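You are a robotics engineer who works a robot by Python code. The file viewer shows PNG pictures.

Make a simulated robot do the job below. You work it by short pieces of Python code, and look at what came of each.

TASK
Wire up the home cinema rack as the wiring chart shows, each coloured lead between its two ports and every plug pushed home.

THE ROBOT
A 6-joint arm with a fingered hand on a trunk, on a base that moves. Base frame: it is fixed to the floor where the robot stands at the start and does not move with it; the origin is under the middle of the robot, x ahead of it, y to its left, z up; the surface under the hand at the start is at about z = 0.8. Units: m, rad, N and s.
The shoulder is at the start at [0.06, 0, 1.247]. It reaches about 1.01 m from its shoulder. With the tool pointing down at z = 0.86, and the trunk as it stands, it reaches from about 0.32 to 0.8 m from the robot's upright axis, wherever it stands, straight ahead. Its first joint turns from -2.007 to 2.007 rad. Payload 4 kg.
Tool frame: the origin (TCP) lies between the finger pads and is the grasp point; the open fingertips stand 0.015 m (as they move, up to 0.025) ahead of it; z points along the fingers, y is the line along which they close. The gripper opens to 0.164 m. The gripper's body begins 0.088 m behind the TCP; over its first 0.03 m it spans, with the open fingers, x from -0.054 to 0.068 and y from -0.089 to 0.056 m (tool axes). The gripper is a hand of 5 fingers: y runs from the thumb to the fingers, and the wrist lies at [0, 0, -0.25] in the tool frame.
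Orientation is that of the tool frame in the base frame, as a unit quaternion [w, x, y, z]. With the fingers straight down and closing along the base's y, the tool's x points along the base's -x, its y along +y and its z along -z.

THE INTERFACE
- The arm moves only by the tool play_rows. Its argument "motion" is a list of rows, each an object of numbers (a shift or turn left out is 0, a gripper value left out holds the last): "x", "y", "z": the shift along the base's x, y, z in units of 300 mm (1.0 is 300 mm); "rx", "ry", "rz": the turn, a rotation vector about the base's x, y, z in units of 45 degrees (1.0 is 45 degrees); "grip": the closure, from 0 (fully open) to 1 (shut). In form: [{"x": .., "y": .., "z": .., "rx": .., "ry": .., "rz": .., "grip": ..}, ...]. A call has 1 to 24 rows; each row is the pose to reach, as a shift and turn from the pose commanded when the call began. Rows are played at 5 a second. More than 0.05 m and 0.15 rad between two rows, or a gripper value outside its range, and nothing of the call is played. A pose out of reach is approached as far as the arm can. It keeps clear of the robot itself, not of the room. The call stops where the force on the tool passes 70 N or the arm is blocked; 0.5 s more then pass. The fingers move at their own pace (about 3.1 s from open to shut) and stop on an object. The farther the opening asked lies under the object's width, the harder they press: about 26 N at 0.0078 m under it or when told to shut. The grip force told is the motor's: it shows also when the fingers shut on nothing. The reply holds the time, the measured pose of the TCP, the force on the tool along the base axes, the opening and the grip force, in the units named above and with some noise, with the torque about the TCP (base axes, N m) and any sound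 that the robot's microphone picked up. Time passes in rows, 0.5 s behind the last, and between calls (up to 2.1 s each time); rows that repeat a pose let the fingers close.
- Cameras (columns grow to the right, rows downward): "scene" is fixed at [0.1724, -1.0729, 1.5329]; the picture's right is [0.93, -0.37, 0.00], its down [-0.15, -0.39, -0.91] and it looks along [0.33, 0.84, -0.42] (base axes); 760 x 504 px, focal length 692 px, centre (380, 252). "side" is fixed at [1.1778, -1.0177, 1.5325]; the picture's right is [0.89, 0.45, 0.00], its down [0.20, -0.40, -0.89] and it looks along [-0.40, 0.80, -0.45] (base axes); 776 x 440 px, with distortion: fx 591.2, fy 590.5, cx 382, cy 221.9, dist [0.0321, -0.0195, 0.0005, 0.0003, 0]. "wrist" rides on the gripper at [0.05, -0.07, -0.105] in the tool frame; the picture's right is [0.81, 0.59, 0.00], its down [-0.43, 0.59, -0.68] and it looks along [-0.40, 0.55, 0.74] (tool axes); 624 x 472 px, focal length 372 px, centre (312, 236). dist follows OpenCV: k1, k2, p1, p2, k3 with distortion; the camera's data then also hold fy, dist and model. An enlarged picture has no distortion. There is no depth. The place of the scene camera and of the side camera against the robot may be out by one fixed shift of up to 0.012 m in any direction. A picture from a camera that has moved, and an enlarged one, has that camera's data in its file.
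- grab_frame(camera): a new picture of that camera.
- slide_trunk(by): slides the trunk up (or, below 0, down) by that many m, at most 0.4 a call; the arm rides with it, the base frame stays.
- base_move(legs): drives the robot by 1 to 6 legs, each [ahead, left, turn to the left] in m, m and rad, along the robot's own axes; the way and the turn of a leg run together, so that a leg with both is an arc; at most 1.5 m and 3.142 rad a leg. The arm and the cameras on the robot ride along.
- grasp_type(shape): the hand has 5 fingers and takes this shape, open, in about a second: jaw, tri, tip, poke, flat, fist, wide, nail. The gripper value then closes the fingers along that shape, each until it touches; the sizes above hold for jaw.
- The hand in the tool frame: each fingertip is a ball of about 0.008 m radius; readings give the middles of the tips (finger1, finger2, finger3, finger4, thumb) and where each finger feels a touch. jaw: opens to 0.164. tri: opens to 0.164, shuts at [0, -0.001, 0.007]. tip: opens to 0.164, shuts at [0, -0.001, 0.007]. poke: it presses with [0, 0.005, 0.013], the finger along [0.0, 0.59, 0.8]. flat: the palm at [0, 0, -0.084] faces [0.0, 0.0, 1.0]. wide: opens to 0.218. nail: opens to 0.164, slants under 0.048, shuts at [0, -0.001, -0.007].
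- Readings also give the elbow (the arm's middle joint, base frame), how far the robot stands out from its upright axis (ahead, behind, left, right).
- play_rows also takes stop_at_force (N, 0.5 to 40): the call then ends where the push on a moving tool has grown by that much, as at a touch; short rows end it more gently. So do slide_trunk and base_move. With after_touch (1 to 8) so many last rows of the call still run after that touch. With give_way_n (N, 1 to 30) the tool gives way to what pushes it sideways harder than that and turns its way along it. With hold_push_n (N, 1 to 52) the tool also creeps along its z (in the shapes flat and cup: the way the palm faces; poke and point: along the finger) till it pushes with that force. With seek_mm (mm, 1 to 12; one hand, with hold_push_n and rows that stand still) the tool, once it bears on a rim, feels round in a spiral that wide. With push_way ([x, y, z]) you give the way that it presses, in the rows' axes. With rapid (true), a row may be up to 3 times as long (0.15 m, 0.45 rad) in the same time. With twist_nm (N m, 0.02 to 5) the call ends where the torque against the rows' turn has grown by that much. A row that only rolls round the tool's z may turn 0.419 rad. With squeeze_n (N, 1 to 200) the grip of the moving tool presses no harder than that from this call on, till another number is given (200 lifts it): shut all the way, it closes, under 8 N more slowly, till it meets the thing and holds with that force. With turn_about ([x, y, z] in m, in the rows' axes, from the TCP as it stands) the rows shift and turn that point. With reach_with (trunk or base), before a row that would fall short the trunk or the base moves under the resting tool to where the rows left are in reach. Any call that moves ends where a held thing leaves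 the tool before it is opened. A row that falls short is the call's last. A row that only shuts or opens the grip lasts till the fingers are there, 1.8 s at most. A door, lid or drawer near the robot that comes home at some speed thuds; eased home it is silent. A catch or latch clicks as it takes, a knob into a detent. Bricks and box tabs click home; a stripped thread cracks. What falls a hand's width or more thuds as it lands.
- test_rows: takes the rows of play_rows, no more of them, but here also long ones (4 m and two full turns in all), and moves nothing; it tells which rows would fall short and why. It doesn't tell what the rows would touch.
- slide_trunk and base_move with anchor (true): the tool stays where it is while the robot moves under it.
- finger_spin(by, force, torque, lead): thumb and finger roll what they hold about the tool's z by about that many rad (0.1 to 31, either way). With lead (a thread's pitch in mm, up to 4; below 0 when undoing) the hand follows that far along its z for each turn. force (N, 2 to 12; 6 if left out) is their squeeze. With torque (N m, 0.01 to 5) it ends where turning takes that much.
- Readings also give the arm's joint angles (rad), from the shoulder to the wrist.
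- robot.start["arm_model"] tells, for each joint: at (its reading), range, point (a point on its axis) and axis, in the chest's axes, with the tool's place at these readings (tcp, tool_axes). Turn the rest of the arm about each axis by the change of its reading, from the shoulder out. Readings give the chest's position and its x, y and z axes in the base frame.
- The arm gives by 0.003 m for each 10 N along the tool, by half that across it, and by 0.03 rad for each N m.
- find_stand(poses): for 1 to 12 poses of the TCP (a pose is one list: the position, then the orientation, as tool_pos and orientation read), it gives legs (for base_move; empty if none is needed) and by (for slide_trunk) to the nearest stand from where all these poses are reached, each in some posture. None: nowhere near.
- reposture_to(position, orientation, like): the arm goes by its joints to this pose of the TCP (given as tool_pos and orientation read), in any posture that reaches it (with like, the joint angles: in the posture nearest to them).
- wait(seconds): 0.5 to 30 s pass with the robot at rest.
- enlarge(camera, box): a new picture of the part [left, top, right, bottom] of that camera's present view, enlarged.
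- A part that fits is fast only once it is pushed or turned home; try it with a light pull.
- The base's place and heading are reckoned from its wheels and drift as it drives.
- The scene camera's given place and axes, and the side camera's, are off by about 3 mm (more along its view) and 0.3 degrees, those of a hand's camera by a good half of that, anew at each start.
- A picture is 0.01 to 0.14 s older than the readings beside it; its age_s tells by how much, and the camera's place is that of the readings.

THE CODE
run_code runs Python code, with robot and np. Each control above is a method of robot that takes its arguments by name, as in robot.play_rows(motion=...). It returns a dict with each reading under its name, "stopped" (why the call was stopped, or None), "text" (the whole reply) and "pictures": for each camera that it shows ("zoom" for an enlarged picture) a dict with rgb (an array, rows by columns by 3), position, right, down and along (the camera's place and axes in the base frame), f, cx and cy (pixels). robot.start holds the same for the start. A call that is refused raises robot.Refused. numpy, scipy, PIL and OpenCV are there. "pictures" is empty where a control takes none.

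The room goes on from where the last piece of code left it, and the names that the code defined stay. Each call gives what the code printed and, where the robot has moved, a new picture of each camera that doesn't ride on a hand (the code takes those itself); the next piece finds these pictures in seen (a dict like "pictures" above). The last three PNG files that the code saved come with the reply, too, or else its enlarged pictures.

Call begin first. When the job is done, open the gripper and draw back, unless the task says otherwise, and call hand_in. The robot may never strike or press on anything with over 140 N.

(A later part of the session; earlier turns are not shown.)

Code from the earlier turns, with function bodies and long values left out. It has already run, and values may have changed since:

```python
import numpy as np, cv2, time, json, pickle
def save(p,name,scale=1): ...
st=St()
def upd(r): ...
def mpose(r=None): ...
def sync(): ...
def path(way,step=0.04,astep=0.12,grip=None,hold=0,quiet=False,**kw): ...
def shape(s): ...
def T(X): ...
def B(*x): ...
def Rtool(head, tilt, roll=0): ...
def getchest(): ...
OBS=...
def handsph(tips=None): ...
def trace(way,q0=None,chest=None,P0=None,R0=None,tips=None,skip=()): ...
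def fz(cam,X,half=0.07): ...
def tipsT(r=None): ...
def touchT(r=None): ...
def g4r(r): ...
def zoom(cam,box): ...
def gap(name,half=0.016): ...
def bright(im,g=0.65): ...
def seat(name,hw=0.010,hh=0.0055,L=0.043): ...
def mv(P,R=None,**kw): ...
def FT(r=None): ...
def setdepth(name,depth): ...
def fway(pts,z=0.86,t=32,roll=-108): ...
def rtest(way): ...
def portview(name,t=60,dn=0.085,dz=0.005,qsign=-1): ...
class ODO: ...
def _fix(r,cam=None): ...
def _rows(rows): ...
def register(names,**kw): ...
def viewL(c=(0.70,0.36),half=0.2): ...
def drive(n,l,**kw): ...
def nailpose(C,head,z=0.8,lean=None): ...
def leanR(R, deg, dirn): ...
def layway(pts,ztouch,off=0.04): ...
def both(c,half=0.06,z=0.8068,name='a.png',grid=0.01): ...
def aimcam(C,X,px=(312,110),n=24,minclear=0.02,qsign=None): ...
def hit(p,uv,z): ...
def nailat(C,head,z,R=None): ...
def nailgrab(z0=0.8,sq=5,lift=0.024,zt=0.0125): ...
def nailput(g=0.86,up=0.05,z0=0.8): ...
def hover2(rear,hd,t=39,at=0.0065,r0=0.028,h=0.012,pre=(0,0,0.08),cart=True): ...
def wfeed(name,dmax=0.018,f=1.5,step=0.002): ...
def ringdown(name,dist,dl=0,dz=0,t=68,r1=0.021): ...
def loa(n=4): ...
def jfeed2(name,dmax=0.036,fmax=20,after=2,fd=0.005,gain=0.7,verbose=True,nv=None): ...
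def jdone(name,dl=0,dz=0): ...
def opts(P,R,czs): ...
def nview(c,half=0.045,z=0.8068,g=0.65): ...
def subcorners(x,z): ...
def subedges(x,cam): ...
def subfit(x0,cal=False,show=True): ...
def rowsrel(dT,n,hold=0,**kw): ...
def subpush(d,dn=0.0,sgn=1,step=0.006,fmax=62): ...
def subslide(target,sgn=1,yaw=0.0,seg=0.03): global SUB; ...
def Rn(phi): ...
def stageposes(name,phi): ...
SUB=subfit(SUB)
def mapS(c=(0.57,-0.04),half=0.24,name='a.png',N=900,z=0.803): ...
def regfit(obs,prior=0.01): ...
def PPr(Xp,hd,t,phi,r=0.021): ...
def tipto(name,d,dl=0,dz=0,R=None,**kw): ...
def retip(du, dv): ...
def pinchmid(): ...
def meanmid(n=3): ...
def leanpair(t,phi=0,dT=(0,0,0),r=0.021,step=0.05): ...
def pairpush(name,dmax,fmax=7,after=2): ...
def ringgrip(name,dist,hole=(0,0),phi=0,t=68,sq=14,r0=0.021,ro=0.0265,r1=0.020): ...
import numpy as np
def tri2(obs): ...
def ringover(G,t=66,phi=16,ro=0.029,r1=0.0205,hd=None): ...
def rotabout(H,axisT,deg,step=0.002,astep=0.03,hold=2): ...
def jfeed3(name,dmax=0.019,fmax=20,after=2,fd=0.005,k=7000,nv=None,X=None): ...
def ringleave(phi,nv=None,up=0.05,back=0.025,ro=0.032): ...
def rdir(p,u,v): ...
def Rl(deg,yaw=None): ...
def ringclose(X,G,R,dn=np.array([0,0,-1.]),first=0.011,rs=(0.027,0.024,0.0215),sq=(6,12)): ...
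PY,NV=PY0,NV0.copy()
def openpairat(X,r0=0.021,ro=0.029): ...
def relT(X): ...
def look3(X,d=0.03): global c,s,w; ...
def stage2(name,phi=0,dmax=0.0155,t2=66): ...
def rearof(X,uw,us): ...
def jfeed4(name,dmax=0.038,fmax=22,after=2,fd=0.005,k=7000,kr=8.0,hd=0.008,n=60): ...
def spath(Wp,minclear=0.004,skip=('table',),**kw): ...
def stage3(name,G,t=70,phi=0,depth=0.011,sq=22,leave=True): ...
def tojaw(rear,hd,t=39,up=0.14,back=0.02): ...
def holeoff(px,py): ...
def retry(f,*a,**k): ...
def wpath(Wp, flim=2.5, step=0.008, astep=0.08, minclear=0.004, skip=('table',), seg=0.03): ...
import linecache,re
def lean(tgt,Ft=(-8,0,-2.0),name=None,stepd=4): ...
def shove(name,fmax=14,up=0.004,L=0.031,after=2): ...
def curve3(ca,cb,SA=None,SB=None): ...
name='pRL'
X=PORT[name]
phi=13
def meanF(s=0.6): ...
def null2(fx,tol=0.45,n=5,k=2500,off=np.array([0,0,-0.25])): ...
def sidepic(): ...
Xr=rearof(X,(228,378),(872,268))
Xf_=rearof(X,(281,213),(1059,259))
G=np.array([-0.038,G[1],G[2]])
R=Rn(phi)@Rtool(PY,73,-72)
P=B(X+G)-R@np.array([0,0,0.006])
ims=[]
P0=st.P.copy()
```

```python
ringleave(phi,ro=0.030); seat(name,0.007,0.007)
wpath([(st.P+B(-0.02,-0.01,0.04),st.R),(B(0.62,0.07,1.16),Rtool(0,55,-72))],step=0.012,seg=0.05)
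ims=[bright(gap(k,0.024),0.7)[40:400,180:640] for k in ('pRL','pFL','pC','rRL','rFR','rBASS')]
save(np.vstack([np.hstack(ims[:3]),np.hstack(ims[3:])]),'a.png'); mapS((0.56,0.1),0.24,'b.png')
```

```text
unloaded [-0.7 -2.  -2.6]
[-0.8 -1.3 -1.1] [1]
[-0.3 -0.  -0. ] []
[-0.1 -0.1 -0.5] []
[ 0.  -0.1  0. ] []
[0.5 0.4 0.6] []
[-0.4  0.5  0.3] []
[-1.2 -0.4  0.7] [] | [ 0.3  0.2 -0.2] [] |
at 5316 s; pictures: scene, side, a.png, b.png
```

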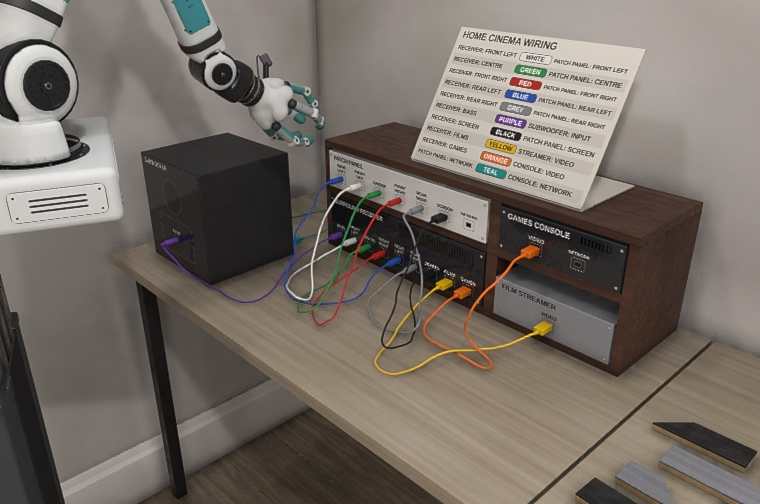

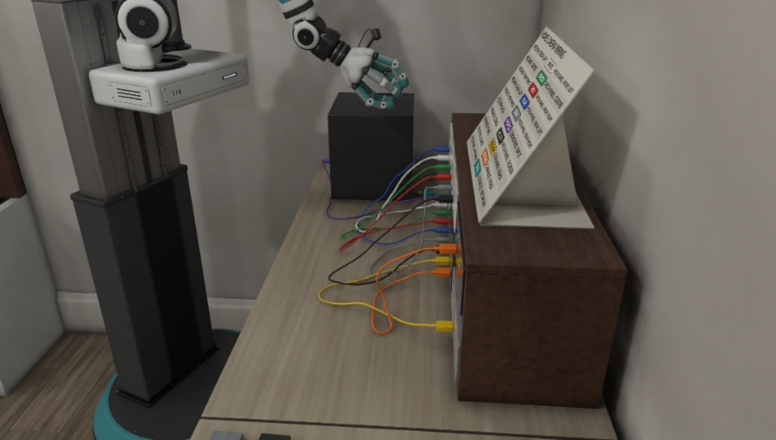

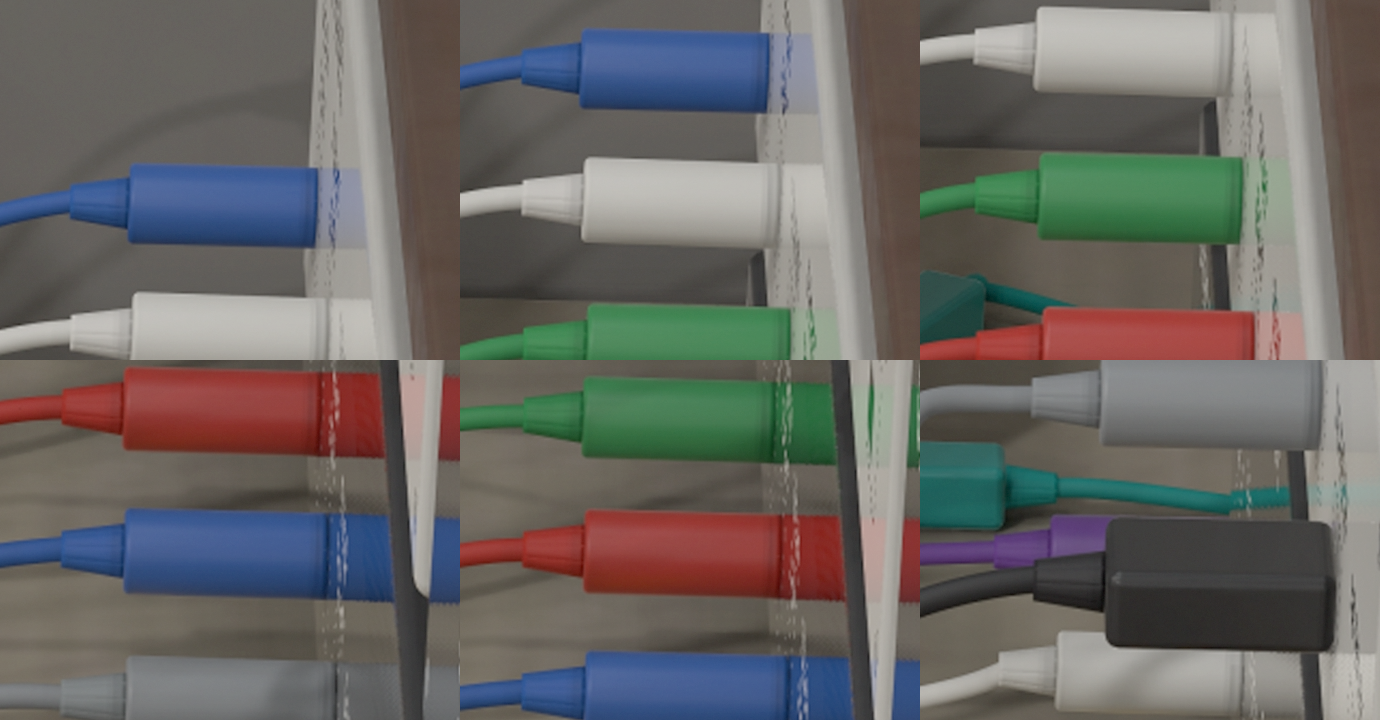

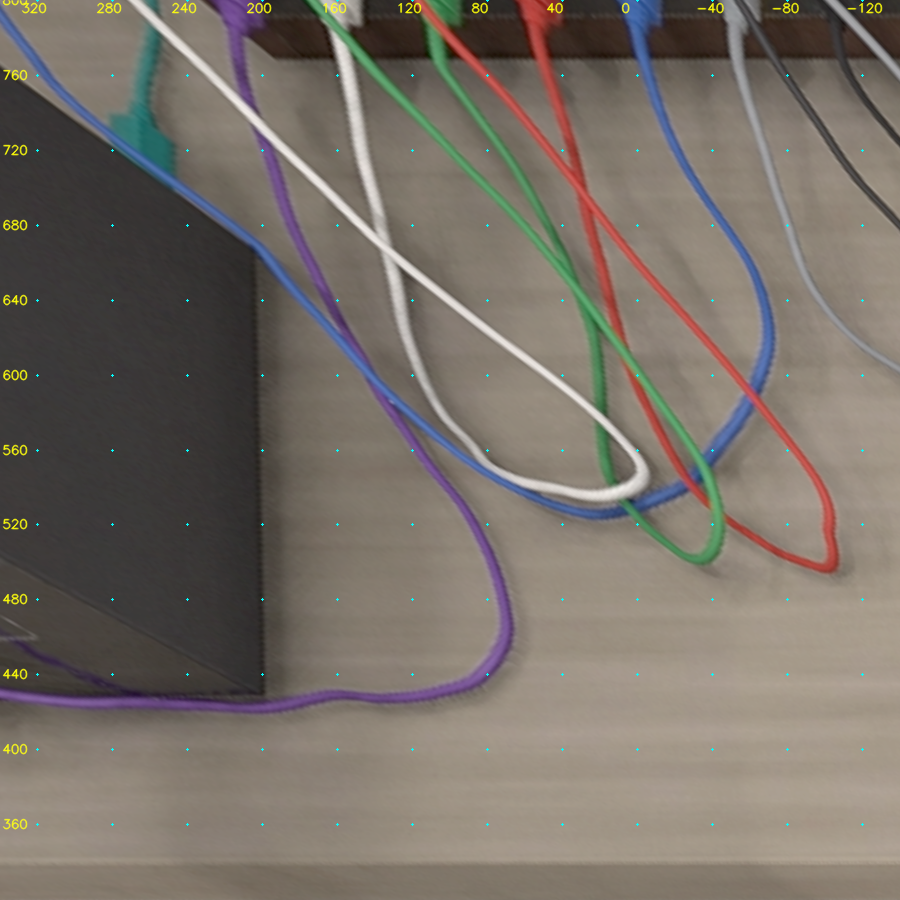

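```python
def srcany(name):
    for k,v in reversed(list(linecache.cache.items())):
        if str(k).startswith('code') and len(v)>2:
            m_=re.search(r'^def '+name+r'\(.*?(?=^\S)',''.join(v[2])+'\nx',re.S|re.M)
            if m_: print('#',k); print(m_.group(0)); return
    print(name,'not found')
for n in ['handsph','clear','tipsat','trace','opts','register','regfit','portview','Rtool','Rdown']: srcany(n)
```

```text
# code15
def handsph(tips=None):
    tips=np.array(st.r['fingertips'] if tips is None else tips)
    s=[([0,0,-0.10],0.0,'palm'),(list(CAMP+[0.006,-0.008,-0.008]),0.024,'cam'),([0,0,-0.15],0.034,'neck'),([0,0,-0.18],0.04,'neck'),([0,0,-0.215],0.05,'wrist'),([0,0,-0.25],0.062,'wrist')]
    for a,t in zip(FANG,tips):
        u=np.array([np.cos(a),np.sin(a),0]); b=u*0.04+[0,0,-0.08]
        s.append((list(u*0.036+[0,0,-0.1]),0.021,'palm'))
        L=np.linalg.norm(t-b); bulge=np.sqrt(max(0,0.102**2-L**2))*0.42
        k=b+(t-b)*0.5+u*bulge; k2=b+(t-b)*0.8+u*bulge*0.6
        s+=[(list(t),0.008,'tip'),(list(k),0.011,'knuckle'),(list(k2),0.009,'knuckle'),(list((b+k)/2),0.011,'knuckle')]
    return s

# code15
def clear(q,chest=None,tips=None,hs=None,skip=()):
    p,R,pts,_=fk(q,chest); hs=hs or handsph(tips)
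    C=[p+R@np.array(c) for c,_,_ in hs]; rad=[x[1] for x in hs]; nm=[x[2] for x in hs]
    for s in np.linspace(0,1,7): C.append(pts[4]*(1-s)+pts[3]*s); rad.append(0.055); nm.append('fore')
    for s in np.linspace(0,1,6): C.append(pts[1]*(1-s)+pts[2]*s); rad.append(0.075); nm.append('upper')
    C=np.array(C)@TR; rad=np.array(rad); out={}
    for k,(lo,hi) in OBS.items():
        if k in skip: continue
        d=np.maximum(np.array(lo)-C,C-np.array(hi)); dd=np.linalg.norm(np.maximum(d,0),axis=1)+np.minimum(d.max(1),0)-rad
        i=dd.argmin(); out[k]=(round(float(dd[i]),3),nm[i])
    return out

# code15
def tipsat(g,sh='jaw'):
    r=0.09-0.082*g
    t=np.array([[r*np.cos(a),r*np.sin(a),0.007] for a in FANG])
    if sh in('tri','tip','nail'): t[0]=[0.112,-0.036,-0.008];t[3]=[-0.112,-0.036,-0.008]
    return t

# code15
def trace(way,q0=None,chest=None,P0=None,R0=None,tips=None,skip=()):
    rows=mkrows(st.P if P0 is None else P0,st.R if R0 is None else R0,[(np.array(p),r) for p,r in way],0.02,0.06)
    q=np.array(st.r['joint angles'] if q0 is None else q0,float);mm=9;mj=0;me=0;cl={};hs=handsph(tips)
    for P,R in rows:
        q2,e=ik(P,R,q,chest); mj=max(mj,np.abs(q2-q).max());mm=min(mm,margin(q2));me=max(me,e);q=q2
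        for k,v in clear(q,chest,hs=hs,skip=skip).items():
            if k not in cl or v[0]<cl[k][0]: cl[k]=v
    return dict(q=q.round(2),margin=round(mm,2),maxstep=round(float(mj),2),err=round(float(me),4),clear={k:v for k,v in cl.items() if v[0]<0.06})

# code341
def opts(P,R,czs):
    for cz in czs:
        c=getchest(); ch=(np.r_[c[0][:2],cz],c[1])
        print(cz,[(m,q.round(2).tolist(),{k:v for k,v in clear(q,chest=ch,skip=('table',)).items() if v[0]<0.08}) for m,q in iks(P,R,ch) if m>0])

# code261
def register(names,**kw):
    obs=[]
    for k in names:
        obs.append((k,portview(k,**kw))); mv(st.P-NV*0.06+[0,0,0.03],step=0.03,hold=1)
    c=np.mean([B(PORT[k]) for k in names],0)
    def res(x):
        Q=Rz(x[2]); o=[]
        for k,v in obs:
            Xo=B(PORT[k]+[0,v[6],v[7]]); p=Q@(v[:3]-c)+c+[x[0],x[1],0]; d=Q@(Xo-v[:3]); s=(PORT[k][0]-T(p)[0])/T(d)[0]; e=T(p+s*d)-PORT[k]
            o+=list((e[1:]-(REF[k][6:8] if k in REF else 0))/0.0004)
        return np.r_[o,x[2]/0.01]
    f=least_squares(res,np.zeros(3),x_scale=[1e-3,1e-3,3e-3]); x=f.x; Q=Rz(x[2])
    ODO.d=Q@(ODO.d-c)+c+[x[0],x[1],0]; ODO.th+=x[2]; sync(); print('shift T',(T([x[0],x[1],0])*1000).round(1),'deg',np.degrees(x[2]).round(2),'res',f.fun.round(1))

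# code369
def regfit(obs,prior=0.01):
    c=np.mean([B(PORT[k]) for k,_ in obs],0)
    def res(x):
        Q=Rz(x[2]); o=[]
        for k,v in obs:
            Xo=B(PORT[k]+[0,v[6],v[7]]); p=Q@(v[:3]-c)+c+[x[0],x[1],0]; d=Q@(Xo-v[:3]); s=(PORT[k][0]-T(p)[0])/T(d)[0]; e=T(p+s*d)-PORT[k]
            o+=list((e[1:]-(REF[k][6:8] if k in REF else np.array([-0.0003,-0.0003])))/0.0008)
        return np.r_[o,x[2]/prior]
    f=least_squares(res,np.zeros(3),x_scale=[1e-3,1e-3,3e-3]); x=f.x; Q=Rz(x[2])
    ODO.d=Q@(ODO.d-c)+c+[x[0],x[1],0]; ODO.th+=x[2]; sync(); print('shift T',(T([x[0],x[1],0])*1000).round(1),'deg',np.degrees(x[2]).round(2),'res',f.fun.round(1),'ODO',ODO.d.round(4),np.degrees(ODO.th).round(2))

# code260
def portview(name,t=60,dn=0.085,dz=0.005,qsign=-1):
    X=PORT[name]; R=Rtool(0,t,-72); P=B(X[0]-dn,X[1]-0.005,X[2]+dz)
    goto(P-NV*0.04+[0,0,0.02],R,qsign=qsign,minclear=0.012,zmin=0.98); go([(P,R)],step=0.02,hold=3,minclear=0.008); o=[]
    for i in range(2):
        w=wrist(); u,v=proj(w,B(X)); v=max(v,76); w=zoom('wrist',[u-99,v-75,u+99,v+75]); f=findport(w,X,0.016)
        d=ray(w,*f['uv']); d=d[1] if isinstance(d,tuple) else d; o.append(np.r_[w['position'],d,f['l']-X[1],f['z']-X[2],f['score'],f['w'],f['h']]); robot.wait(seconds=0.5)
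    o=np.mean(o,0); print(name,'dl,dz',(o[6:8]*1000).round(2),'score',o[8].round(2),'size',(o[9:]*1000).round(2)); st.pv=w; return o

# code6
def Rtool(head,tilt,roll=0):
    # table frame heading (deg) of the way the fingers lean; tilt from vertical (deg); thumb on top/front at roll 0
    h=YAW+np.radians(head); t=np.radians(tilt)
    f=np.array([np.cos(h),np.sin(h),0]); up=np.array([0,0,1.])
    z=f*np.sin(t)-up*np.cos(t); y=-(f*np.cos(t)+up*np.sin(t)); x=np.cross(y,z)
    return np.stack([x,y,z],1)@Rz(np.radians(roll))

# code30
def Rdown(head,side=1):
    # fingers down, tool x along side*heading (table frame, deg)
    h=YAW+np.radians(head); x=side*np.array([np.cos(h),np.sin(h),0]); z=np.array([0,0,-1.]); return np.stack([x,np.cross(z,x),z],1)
at 5316 s; pictures: none, as the robot has not moved
```

```python
wpath([(B(0.56,0.03,1.17),Rtool(0,55,-35))],step=0.015,seg=0.1)
shape('fist'); print(st.r['fingertips'],st.r['joint angles'])
a=fz('scene',st.P-st.R[:,2]*0.1,0.13); b=fz('side',st.P-st.R[:,2]*0.1,0.13)
save(np.hstack([bright(a['rgb'][:440],0.7),bright(b['rgb'][:440],0.7)]),'a.png')
for (n_,l_,h_,t_) in ((0.39,0.485,3,60),(0.45,0.485,3,60),(0.53,0.46,-5,60),(0.55,0.36,-30,60),(0.45,0.485,3,45),(0.45,0.485,3,75)):
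    print(n_,l_,h_,t_,end=' '); opts(B(n_,l_,0.88),Rtool(h_,t_,-35),[1.34])
```

```text
[ 0.1 -0.1  0.2] [] | 
[[-0.0097, -0.0178, -0.0152], [0.0059, -0.0127, -0.0145], [0.0062, 0.0021, -0.0129], [0.0002, -0.0044, -0.0122], [-0.0001, 0.0164, -0.0289]] [-0.559, 0.229, 0.0, 2.545, 0.258, -0.602, 2.423]
0.39 0.485 3 60 1.34 [(0.23, [-1.72, 1.35, 0.0, 1.49, 1.47, -0.99, 2.18], {'sub': (0.04, 'knuckle'), 'lwall': (0.015, 'knuckle')}), (0.23, [-1.72, 1.35, 0.0, 1.49, -1.67, 0.99, -0.96], {'sub': (0.04, 'knuckle'), 'lwall': (0.016, 'knuckle')})]
0.45 0.485 3 60 1.34 [(0.35, [-1.61, 1.37, 0.0, 1.42, 1.4, -0.95, 2.13], {'sub': (0.0, 'knuckle'), 'lwall': (0.014, 'knuckle')}), (0.35, [-1.61, 1.37, 0.0, 1.42, -1.75, 0.95, -1.01], {'sub': (-0.0, 'knuckle'), 'lwall': (0.012, 'knuckle')})]
0.53 0.46 -5 60 1.34 [(0.48, [-1.48, 1.43, 0.0, 1.27, 1.47, -0.94, 2.01], {'sub': (-0.039, 'knuckle'), 'lwall': (0.015, 'wrist')}), (0.48, [-1.48, 1.43, 0.0, 1.27, -1.67, 0.94, -1.13], {'sub': (-0.039, 'knuckle'), 'lwall': (0.015, 'wrist')})]
0.55 0.36 -30 60 1.34 [(0.31, [-1.4, 1.45, 0.0, 1.2, 1.81, -1.1, 1.98], {'sub': (-0.103, 'knuckle'), 'lwall': (0.022, 'wrist'), 'pl_INPUT': (0.049, 'palm')}), (0.31, [-1.4, 1.45, 0.0, 1.2, -1.33, 1.1, -1.17], {'sub': (-0.103, 'knuckle'), 'lwall': (0.022, 'wrist'), 'pl_INPUT': (0.049, 'palm')})]
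0.45 0.485 3 45 1.34 [(0.41, [-1.54, 1.26, 0.0, 1.47, 1.56, -0.69, 1.93], {'sub': (-0.007, 'knuckle'), 'lwall': (0.014, 'knuckle')}), (0.41, [-1.54, 1.26, 0.0, 1.47, -1.58, 0.69, -1.21], {'sub': (-0.007, 'knuckle'), 'lwall': (0.015, 'knuckle')})]
0.45 0.485 3 75 1.34 [(0.2, [-1.65, 1.53, 0.0, 1.29, 1.32, -1.21, 2.21], {'sub': (0.002, 'knuckle'), 'lwall': (0.016, 'knuckle'), 'leg': (0.066, 'knuckle')}), (0.2, [-1.65, 1.53, 0.0, 1.29, -1.82, 1.21, -0.93], {'sub': (0.002, 'knuckle'), 'lwall': (0.016, 'knuckle'), 'leg': (0.066, 'knuckle')})]
at 5320 s; pictures: scene, side, a.png
```

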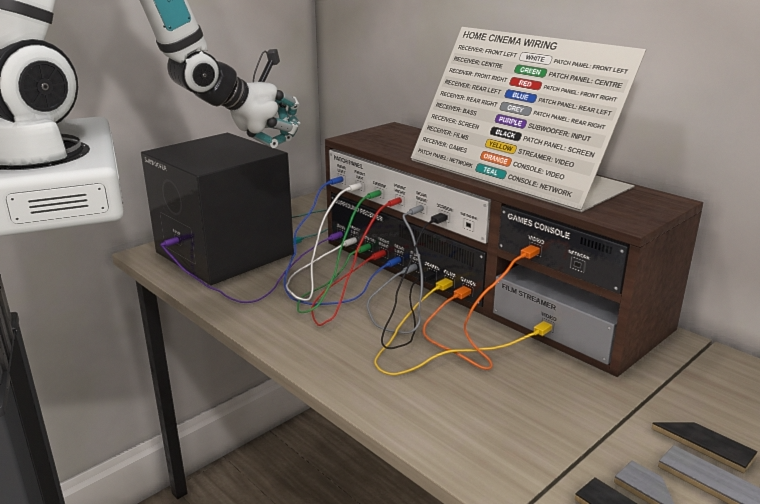

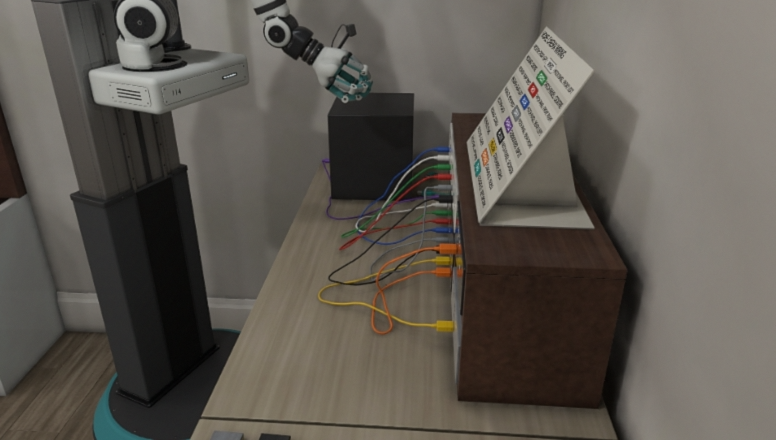

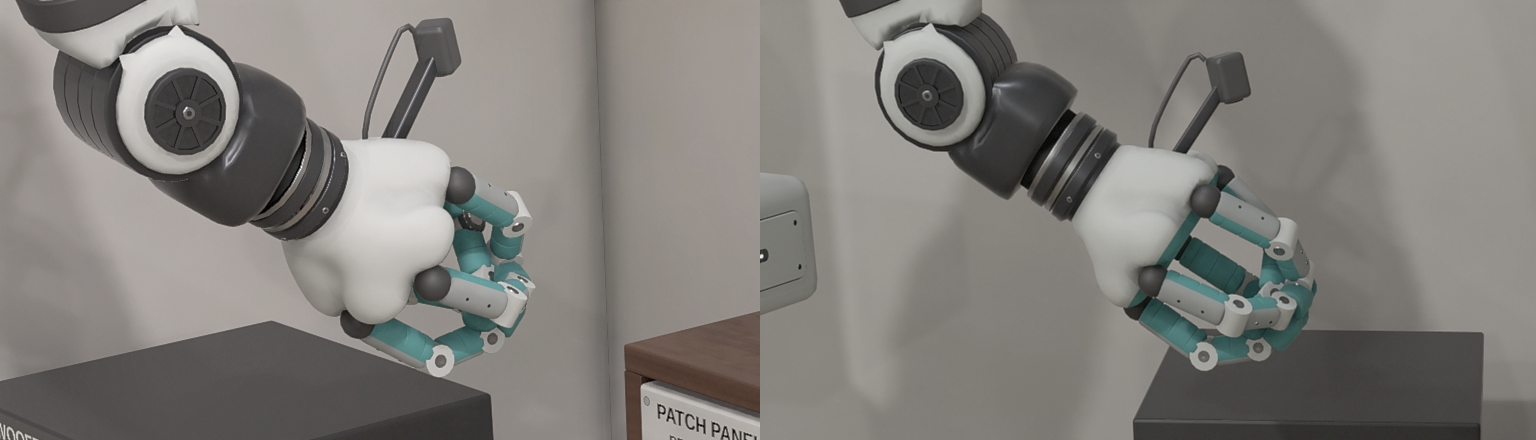

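```python
SUB=subfit(SUB)
p=robot.grab_frame(camera='scene')['pictures']['scene']; p2=robot.grab_frame(camera='side')['pictures']['side']
save(bright(p['rgb'],0.7),'a.png'); save(bright(p2['rgb'],0.7),'c.png')
print({k:(np.round(v[0],3).tolist(),np.round(v[1],3).tolist()) for k,v in OBS.items()})
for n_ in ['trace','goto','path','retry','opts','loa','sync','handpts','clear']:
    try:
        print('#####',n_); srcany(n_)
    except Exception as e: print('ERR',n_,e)
```

```text
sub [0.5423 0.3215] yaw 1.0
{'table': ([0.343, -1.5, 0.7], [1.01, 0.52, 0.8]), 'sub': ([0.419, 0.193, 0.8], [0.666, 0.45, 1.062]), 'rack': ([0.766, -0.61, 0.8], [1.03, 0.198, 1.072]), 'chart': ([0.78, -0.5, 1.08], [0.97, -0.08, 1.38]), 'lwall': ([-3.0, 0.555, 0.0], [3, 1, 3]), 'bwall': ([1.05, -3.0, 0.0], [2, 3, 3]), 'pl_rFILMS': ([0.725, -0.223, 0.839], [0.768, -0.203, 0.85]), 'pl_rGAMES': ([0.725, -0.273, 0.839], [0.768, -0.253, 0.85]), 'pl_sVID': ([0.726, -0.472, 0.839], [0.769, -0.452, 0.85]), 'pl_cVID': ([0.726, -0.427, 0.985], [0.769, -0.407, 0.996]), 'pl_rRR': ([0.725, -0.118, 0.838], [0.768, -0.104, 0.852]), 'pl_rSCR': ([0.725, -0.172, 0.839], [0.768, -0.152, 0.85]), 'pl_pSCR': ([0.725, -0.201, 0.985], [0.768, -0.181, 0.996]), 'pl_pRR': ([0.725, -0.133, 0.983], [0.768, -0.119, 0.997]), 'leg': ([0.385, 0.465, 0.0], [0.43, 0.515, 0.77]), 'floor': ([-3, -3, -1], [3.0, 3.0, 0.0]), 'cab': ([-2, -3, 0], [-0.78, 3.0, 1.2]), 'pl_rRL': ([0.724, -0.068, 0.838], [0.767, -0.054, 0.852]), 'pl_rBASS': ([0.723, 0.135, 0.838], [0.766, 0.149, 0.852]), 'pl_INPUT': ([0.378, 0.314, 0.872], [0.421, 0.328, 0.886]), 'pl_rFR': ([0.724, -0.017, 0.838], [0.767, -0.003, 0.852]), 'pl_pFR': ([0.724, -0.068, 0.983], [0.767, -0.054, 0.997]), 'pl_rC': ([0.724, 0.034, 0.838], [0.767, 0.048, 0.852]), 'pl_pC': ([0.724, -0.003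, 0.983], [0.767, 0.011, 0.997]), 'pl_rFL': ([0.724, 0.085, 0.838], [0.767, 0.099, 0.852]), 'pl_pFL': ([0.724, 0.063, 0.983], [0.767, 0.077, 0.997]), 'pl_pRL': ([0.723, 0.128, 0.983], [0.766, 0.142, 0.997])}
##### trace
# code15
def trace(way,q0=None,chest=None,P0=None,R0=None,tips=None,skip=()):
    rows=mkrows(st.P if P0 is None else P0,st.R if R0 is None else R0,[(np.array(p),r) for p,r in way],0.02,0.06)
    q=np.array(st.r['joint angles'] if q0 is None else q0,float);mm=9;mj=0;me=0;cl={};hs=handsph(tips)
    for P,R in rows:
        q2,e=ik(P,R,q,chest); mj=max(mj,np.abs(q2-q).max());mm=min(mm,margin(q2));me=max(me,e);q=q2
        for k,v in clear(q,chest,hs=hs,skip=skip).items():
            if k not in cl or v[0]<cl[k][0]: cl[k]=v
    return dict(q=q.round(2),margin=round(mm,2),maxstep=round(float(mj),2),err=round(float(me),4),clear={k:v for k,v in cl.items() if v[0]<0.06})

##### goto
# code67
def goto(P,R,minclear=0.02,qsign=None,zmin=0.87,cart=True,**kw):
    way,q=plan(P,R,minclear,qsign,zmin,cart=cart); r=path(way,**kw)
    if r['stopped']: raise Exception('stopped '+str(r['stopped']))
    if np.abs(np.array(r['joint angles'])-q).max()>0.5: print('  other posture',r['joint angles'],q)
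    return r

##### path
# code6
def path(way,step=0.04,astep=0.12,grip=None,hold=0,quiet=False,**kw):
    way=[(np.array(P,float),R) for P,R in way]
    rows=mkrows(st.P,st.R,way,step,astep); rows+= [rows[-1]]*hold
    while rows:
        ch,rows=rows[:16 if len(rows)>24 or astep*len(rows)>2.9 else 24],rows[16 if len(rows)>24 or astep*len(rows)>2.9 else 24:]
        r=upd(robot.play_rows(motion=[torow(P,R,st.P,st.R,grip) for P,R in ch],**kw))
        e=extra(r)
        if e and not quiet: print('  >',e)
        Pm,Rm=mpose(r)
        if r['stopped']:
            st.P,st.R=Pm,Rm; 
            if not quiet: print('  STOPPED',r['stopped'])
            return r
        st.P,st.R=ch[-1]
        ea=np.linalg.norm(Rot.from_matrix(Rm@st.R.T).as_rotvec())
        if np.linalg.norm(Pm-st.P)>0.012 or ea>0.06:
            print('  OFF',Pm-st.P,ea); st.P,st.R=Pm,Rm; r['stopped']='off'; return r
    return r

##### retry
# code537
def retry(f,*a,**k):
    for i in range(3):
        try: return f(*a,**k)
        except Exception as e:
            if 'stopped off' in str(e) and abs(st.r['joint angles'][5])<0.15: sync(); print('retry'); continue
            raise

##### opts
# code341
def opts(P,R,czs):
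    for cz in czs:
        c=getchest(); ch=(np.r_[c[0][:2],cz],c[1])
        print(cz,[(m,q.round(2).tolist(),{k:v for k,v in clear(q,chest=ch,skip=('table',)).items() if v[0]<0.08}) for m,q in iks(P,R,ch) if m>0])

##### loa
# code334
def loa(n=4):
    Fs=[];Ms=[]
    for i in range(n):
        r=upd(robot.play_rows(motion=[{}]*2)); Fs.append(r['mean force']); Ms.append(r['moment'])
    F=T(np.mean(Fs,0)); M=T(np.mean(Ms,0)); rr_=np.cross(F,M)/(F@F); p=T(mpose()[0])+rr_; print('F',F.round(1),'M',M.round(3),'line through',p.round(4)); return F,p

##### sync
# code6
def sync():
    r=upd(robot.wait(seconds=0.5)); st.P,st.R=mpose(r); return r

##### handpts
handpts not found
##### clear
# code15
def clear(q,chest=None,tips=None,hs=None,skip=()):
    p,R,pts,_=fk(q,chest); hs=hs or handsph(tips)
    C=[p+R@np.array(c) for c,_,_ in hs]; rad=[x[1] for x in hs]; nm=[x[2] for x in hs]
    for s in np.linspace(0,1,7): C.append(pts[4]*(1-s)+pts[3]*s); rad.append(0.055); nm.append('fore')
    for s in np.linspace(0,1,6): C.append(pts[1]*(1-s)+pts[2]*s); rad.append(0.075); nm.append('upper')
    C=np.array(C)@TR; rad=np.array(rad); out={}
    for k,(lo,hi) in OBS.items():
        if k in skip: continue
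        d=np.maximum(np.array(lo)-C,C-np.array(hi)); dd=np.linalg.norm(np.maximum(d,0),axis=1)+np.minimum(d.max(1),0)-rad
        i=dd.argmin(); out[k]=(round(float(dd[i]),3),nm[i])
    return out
at 5320 s; pictures: b.png, a.png, c.png
```

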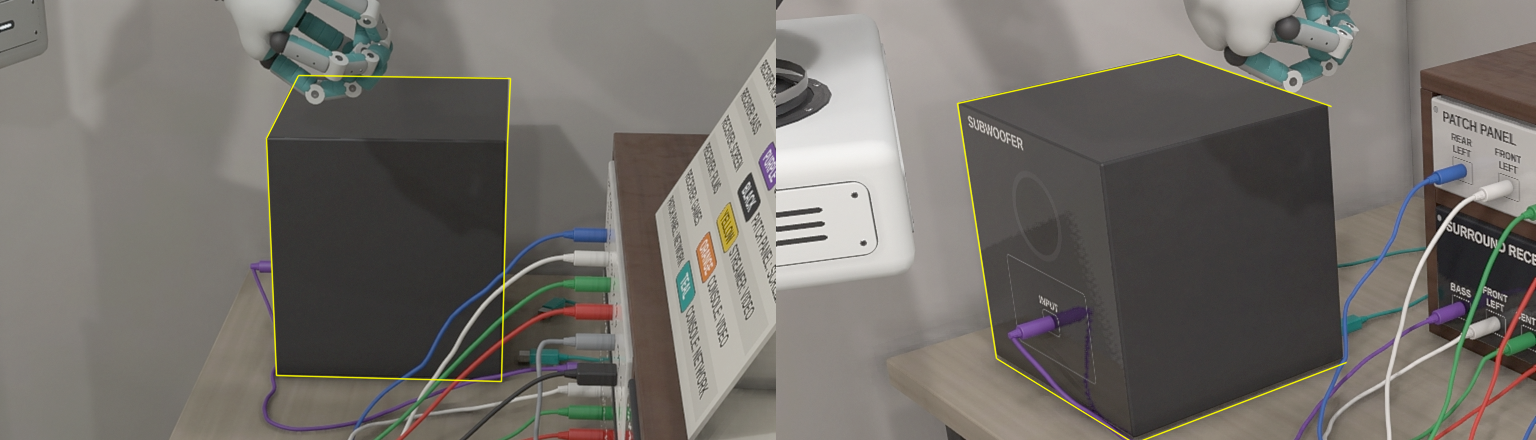

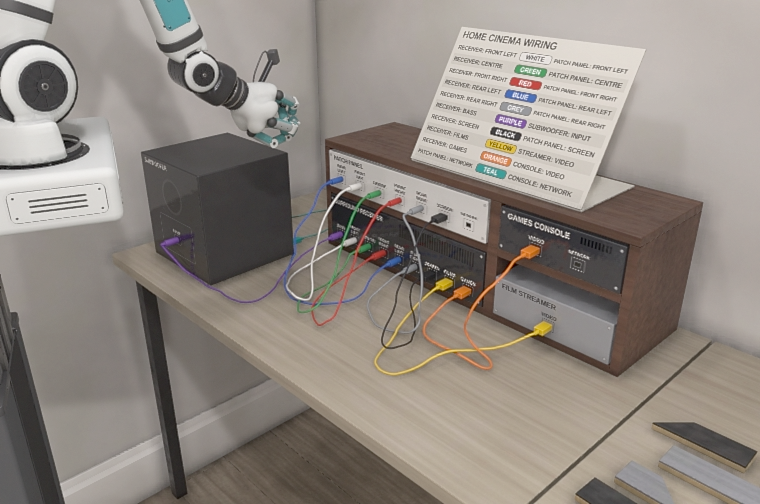

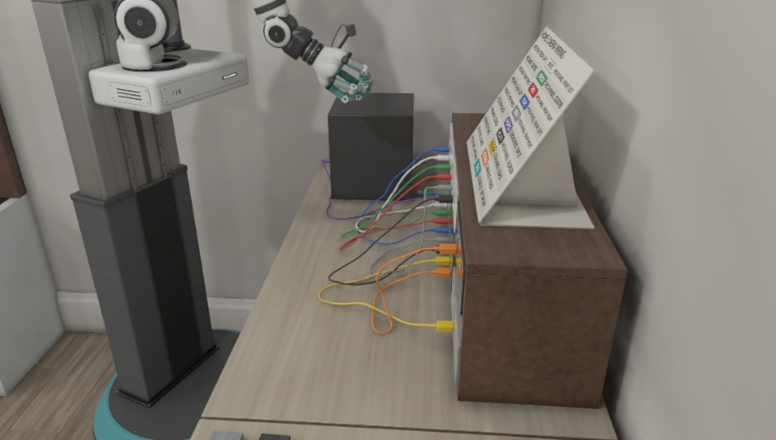

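```python
Wp=[(B(0.58,0.2,1.2),Rtool(0,58,-35)),(B(0.55,0.38,1.2),Rtool(3,60,-35)),(B(0.45,0.47,1.17),Rtool(3,60,-35)),(B(0.38,0.48,1.12),Rtool(3,60,-35)),(B(0.38,0.48,0.88),Rtool(3,60,-35))]
for i in range(1,6): print(i,trace(Wp[:i]))
print(rtest(Wp))
print(getchest())
print(handsph())
```

```text
1 {'q': array([-1.  ,  0.32,  0.  ,  2.3 ,  0.98, -0.64,  2.02]), 'margin': 0.04, 'maxstep': 0.1, 'err': 0.0, 'clear': {}}
2 {'q': array([-1.34,  0.52,  0.  ,  1.99,  1.38, -0.77,  1.8 ]), 'margin': 0.04, 'maxstep': 0.1, 'err': 0.0, 'clear': {}}
3 {'q': array([-1.6 ,  0.65,  0.  ,  1.86,  1.6 , -0.92,  1.78]), 'margin': 0.04, 'maxstep': 0.1, 'err': 0.0, 'clear': {'lwall': (0.03, 'knuckle')}}
4 {'q': array([-1.74,  0.74,  0.  ,  1.87,  1.64, -0.99,  1.91]), 'margin': 0.04, 'maxstep': 0.1, 'err': 0.0, 'clear': {'lwall': (0.02, 'knuckle')}}
5 {'q': array([-1.74,  1.35,  0.  ,  1.51,  1.48, -1.  ,  2.2 ]), 'margin': 0.04, 'maxstep': 0.1, 'err': 0.0, 'clear': {'table': (0.058, 'knuckle'), 'sub': (0.046, 'tip'), 'lwall': (0.02, 'knuckle')}}
every row is in reach
fingertips at the last pose, as now bent (base frame): [[0.165, 0.598, 0.894], [0.174, 0.585, 0.899], [0.173, 0.574, 0.886], [0.171, 0.583, 0.888], [0.155, 0.564, 0.882]]
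(array([0.003 , 0.0013, 1.3405]), array([[ 0.9999, -0.005 ,  0.0007],
       [ 0.005 ,  0.9999,  0.0015],
       [-0.0007, -0.0015,  1.    ]]))
[([0, 0, -0.1], 0.0, 'palm'), ([np.float64(0.056), np.float64(-0.07800000000000001), np.float64(-0.11299999999999999)], 0.024, 'cam'), ([0, 0, -0.15], 0.034, 'neck'), ([0, 0, -0.18], 0.04, 'neck'), ([0, 0, -0.215], 0.05, 'wrist'), ([0, 0, -0.25], 0.062, 'wrist'), ([np.float64(0.034238034586625526), np.float64(-0.011124611797498105), np.float64(-0.1)], 0.021, 'palm'), ([np.float64(-0.0097), np.float64(-0.0178), np.float64(-0.0152)], 0.008, 'tip'), ([np.float64(0.03910374906274898), np.float64(-0.023181438793765788), np.float64(-0.0476)], 0.011, 'knuckle'), ([np.float64(0.014808023372468771), np.float64(-0.021572795298759682), np.float64(-0.028160000000000004)], 0.009, 'knuckle'), ([np.float64(0.03857300485727756), np.float64(-0.017771059284381843), np.float64(-0.0638)], 0.011, 'knuckle'), ([np.float64(0.02116026908252903), np.float64(0.029124611797498107), np.float64(-0.1)], 0.021, 'palm'), ([np.float64(0.0059), np.float64(-0.0127), np.float64(-0.0145)], 0.008, 'tip'), ([np.float64(0.029869869254731524), np.float64(0.030702021343660277), np.float64(-0.04725)], 0.011, 'knuckle'), ([np.float64(0.01852078054366902), np.float64(0.008835144828696377), np.float64(-0.0276)], 0.009, 'knuckle'), ([np.float64(0.026690639673215225), np.float64(0.03153135055932908), np.float64(-0.063625)], 0.011, 'knuckle'), ([np.float64(-0.021160269082529028), np.float64(0.029124611797498107), np.float64(-0.1)], 0.021, 'palm'), ([np.float64(0.0062), np.float64(0.0021), np.float64(-0.0129)], 0.008, 'tip'), ([np.float64(-0.024469086021883045), np.float64(0.03899559156443437), np.float64(-0.04645)], 0.011, 'knuckle'), ([np.float64(-0.009230310603959933), np.float64(0.021211286961160834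), np.float64(-0.026319999999999996)], 0.009, 'knuckle'), ([np.float64(-0.023990248056790984), np.float64(0.03567813566971613), np.float64(-0.063225)], 0.011, 'knuckle'), ([np.float64(-0.034238034586625526), np.float64(-0.011124611797498102), np.float64(-0.1)], 0.021, 'palm'), ([np.float64(0.0002), np.float64(-0.0044), np.float64(-0.0122)], 0.008, 'tip'), ([np.float64(-0.0450574427292266), np.float64(-0.016872542574235164), np.float64(-0.0461)], 0.011, 'knuckle'), ([np.float64(-0.023130239572355344), np.float64(-0.011087457567041308), np.float64(-0.025759999999999998)], 0.009, 'knuckle'), ([np.float64(-0.04154985169051637), np.float64(-0.014616611174616528), np.float64(-0.06305)], 0.011, 'knuckle'), ([np.float64(-6.6130927153957065e-18), np.float64(-0.036), np.float64(-0.1)], 0.021, 'palm'), ([np.float64(-0.0001), np.float64(0.0164), np.float64(-0.0289)], 0.008, 'tip'), ([np.float64(-5.000000000000891e-05), np.float64(-0.04032236049137587), np.float64(-0.05445)], 0.011, 'knuckle'), ([np.float64(-8.000000000000463e-05), np.float64(-0.011993416294825514), np.float64(-0.039119999999999995)], 0.009, 'knuckle'), ([np.float64(-2.500000000000813e-05), np.float64(-0.04016118024568793), np.float64(-0.06722500000000001)], 0.011, 'knuckle')]
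at 5320 s; pictures: scene, side
```

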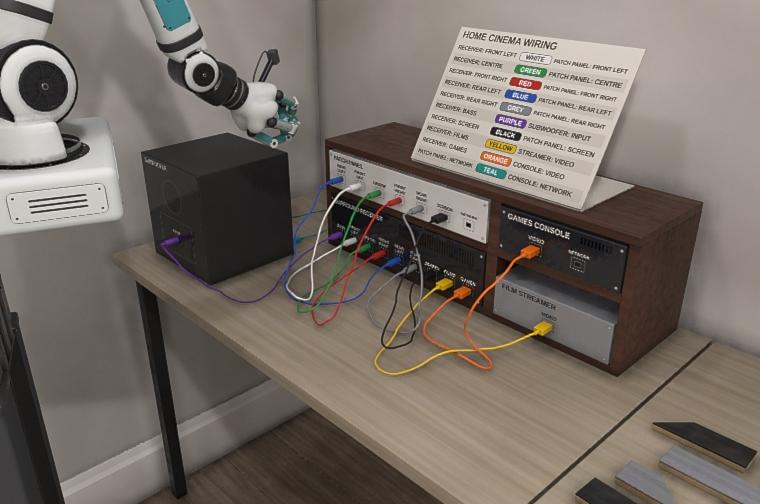

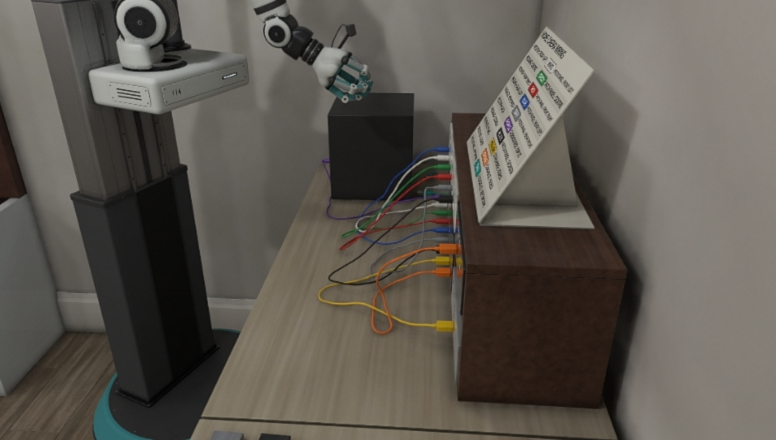

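```python
r=path(Wp[:2],step=0.025,astep=0.1); print(r['stopped'],FT(r).round(1))
for p_ in Wp[2:]:
    r=path([p_],step=0.01,astep=0.06,stop_at_force=6); print(r['stopped'],FT(r).round(1),T(mpose()[0]).round(3),np.round(r['joint angles'],2),r.get('elbow'))
    if r['stopped']: break
w=robot.grab_frame(camera='wrist')['pictures']['wrist']; save(bright(w['rgb'],0.7),'a.png')
```

```text
None [ 0.3 -0.   0.4]
None [ 0.1  0.1 -0.2] [0.448 0.471 1.17 ] [-1.6   0.64  0.    1.88  1.59 -0.92  1.8 ] [0.05357, 0.24036, 1.601]
None [ 0.1 -0.3  0.7] [0.377 0.481 1.119] [-1.74  0.74  0.    1.89  1.63 -1.    1.93] [0.01464, 0.26084, 1.5775]
None [-0.3  0.  -0.5] [0.379 0.481 0.879] [-1.74  1.34  0.    1.52  1.47 -1.    2.22] [-0.00113, 0.34589, 1.3841]
at 5345 s; pictures: scene, side, a.png
```

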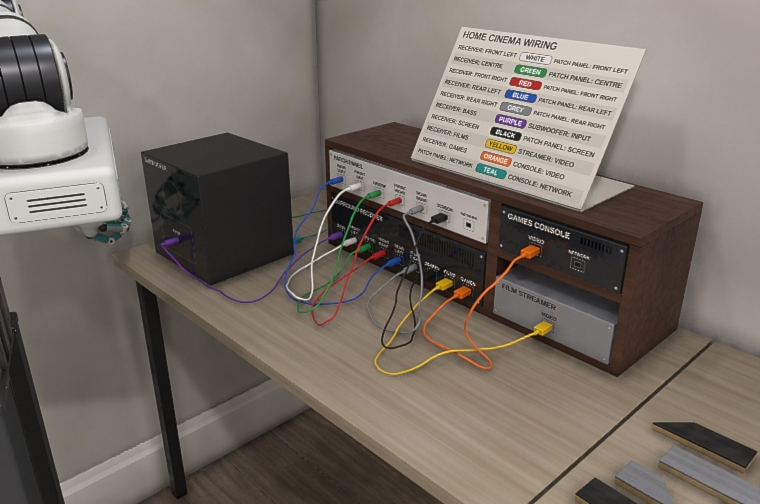

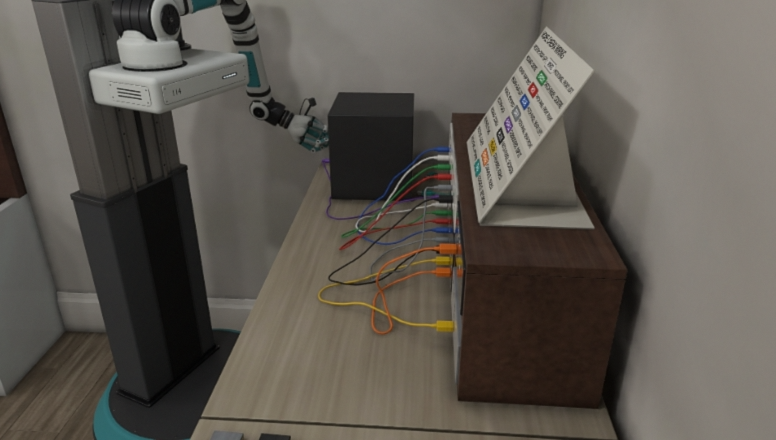

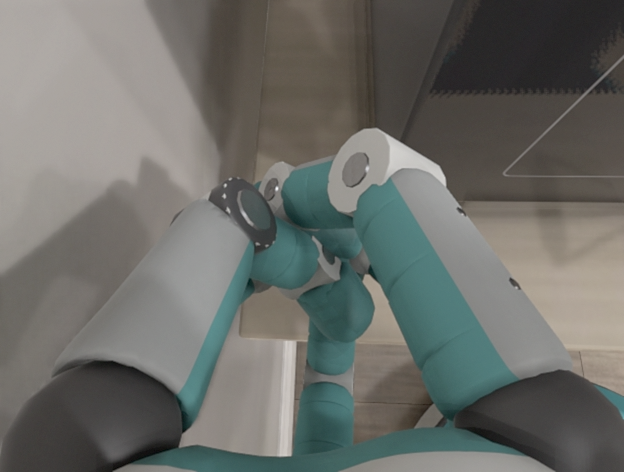

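```python
def hext(P=None,R=None):
    P=st.P if P is None else P; R=st.R if R is None else R
    H=[(T(P+R@np.array(c,float)),r_,n_) for c,r_,n_ in handsph()]
    a=sorted(H,key=lambda h:h[0][1]-h[1])[:5]; b=sorted(H,key=lambda h:-(h[0][1]+h[1]))[:4]
    print('right',[(n_,c.round(3).tolist(),round(c[1]-r_,3)) for c,r_,n_ in a]); print('left',[(n_,c.round(3).tolist(),round(c[1]+r_,3)) for c,r_,n_ in b])
hext()
r=path([(B(0.385,0.49,0.88),Rtool(3,60,-35))],step=0.005,stop_at_force=3); print(r['stopped'],FT(r).round(1),T(mpose()[0]).round(3))
r=path([(B(0.47,0.49,0.88),Rtool(3,60,-35))],step=0.005,stop_at_force=3); print(r['stopped'],FT(r).round(1),T(mpose()[0]).round(3),list(touchT()))
hext()
w=robot.grab_frame(camera='wrist')['pictures']['wrist']; save(bright(w['rgb'],0.7),'a.png')
```

```text
right [('wrist', [0.164, 0.469, 1.005], np.float64(0.407)), ('palm', [0.289, 0.441, 0.92], np.float64(0.42)), ('wrist', [0.194, 0.47, 0.988], np.float64(0.42)), ('knuckle', [0.336, 0.434, 0.897], np.float64(0.423)), ('knuckle', [0.321, 0.436, 0.903], np.float64(0.425))]
left [('knuckle', [0.329, 0.525, 0.892], np.float64(0.536)), ('wrist', [0.164, 0.469, 1.005], np.float64(0.531)), ('palm', [0.286, 0.51, 0.921], np.float64(0.531)), ('knuckle', [0.316, 0.519, 0.901], np.float64(0.53))]
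None [-0.6 -0.3  0.3] [0.385 0.489 0.879]
  > ["stopped in row 14: the force on the tool changed by as much as was asked; the commanded pose now lies on the row's line, as far along as the tool got"]
  STOPPED stopped in row 14: the force on the tool changed by as much as was asked; the commanded pose now lies on the row's line, as far along as the tool got
stopped in row 14: the force on the tool changed by as much as was asked; the commanded pose now lies on the row's line, as far along as the tool got [-2.4  0.8 -0.3] [0.442 0.492 0.879] [2]
right [('wrist', [0.225, 0.481, 1.003], np.float64(0.419)), ('palm', [0.351, 0.453, 0.918], np.float64(0.432)), ('wrist', [0.256, 0.483, 0.986], np.float64(0.433)), ('knuckle', [0.397, 0.446, 0.895], np.float64(0.435)), ('knuckle', [0.383, 0.448, 0.901], np.float64(0.437))]
left [('knuckle', [0.391, 0.537, 0.891], np.float64(0.548)), ('wrist', [0.225, 0.481, 1.003], np.float64(0.543)), ('palm', [0.348, 0.522, 0.92], np.float64(0.543)), ('knuckle', [0.378, 0.532, 0.9], np.float64(0.543))]
at 5349 s; pictures: scene, side, a.png
```

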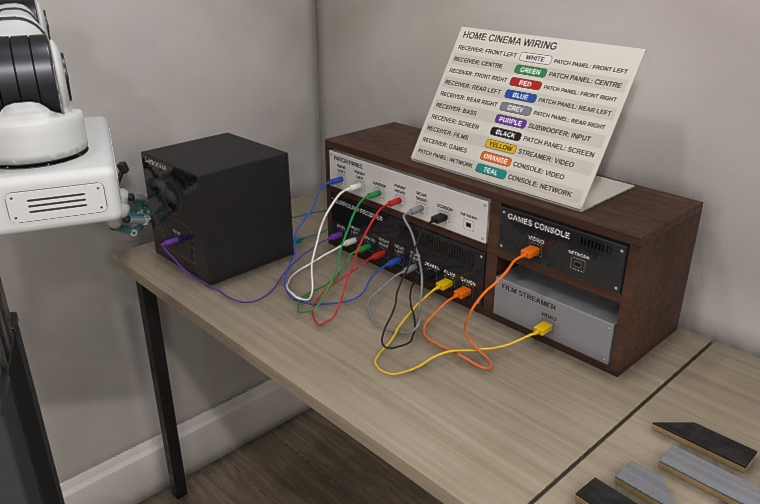

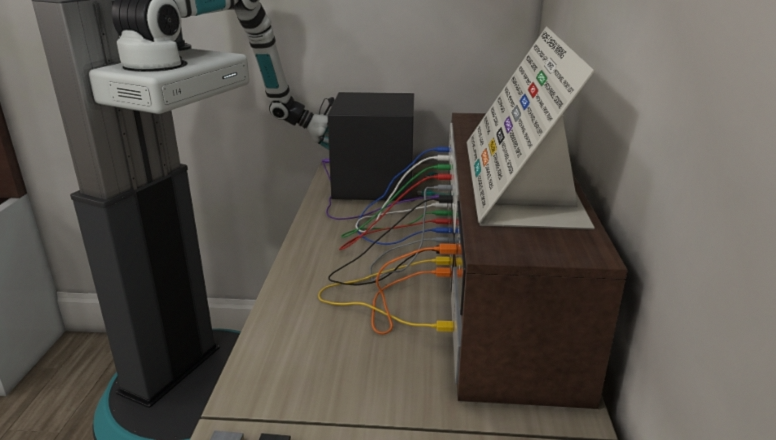

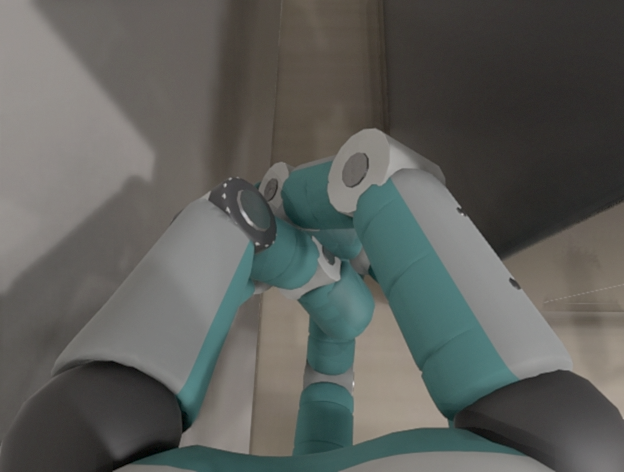

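```python
r=path([(B(0.436,0.492,0.88),Rtool(3,60,-35))],step=0.005,hold=1); print(r['stopped'],FT(r).round(1),T(mpose()[0]).round(3))
r=path([(B(0.436,0.512,0.88),Rtool(3,60,-35))],step=0.002,stop_at_force=1.5); print(r['stopped'],FT(r).round(1),T(mpose()[0]).round(4),list(touchT()))
hext()
r=rowsrel(np.array([0,-0.003,0]),2); sync(); print(FT().round(1),T(mpose()[0]).round(4),list(touchT()))
w=robot.grab_frame(camera='wrist')['pictures']['wrist']; save(bright(w['rgb'],0.7),'a.png')
```

```text
None [-0.5  0.2 -0.4] [0.436 0.49  0.88 ]
  > ["stopped in row 6: the force on the tool changed by as much as was asked; the commanded pose now lies on the row's line, as far along as the tool got"]
  STOPPED stopped in row 6: the force on the tool changed by as much as was asked; the commanded pose now lies on the row's line, as far along as the tool got
stopped in row 6: the force on the tool changed by as much as was asked; the commanded pose now lies on the row's line, as far along as the tool got [ 1.2 -0.8 -0.1] [0.4359 0.498  0.8796] []
right [('wrist', [0.22, 0.486, 1.005], np.float64(0.424)), ('wrist', [0.25, 0.488, 0.987], np.float64(0.438)), ('palm', [0.345, 0.459, 0.92], np.float64(0.438)), ('knuckle', [0.392, 0.452, 0.896], np.float64(0.441)), ('knuckle', [0.377, 0.454, 0.902], np.float64(0.443))]
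left [('knuckle', [0.385, 0.542, 0.892], np.float64(0.553)), ('palm', [0.342, 0.527, 0.921], np.float64(0.548)), ('knuckle', [0.372, 0.537, 0.901], np.float64(0.548)), ('wrist', [0.22, 0.486, 1.005], np.float64(0.548))]
[ 0.  -0.2 -0.2] [0.4351 0.495  0.8816] []
at 5354 s; pictures: scene, side, a.png
```

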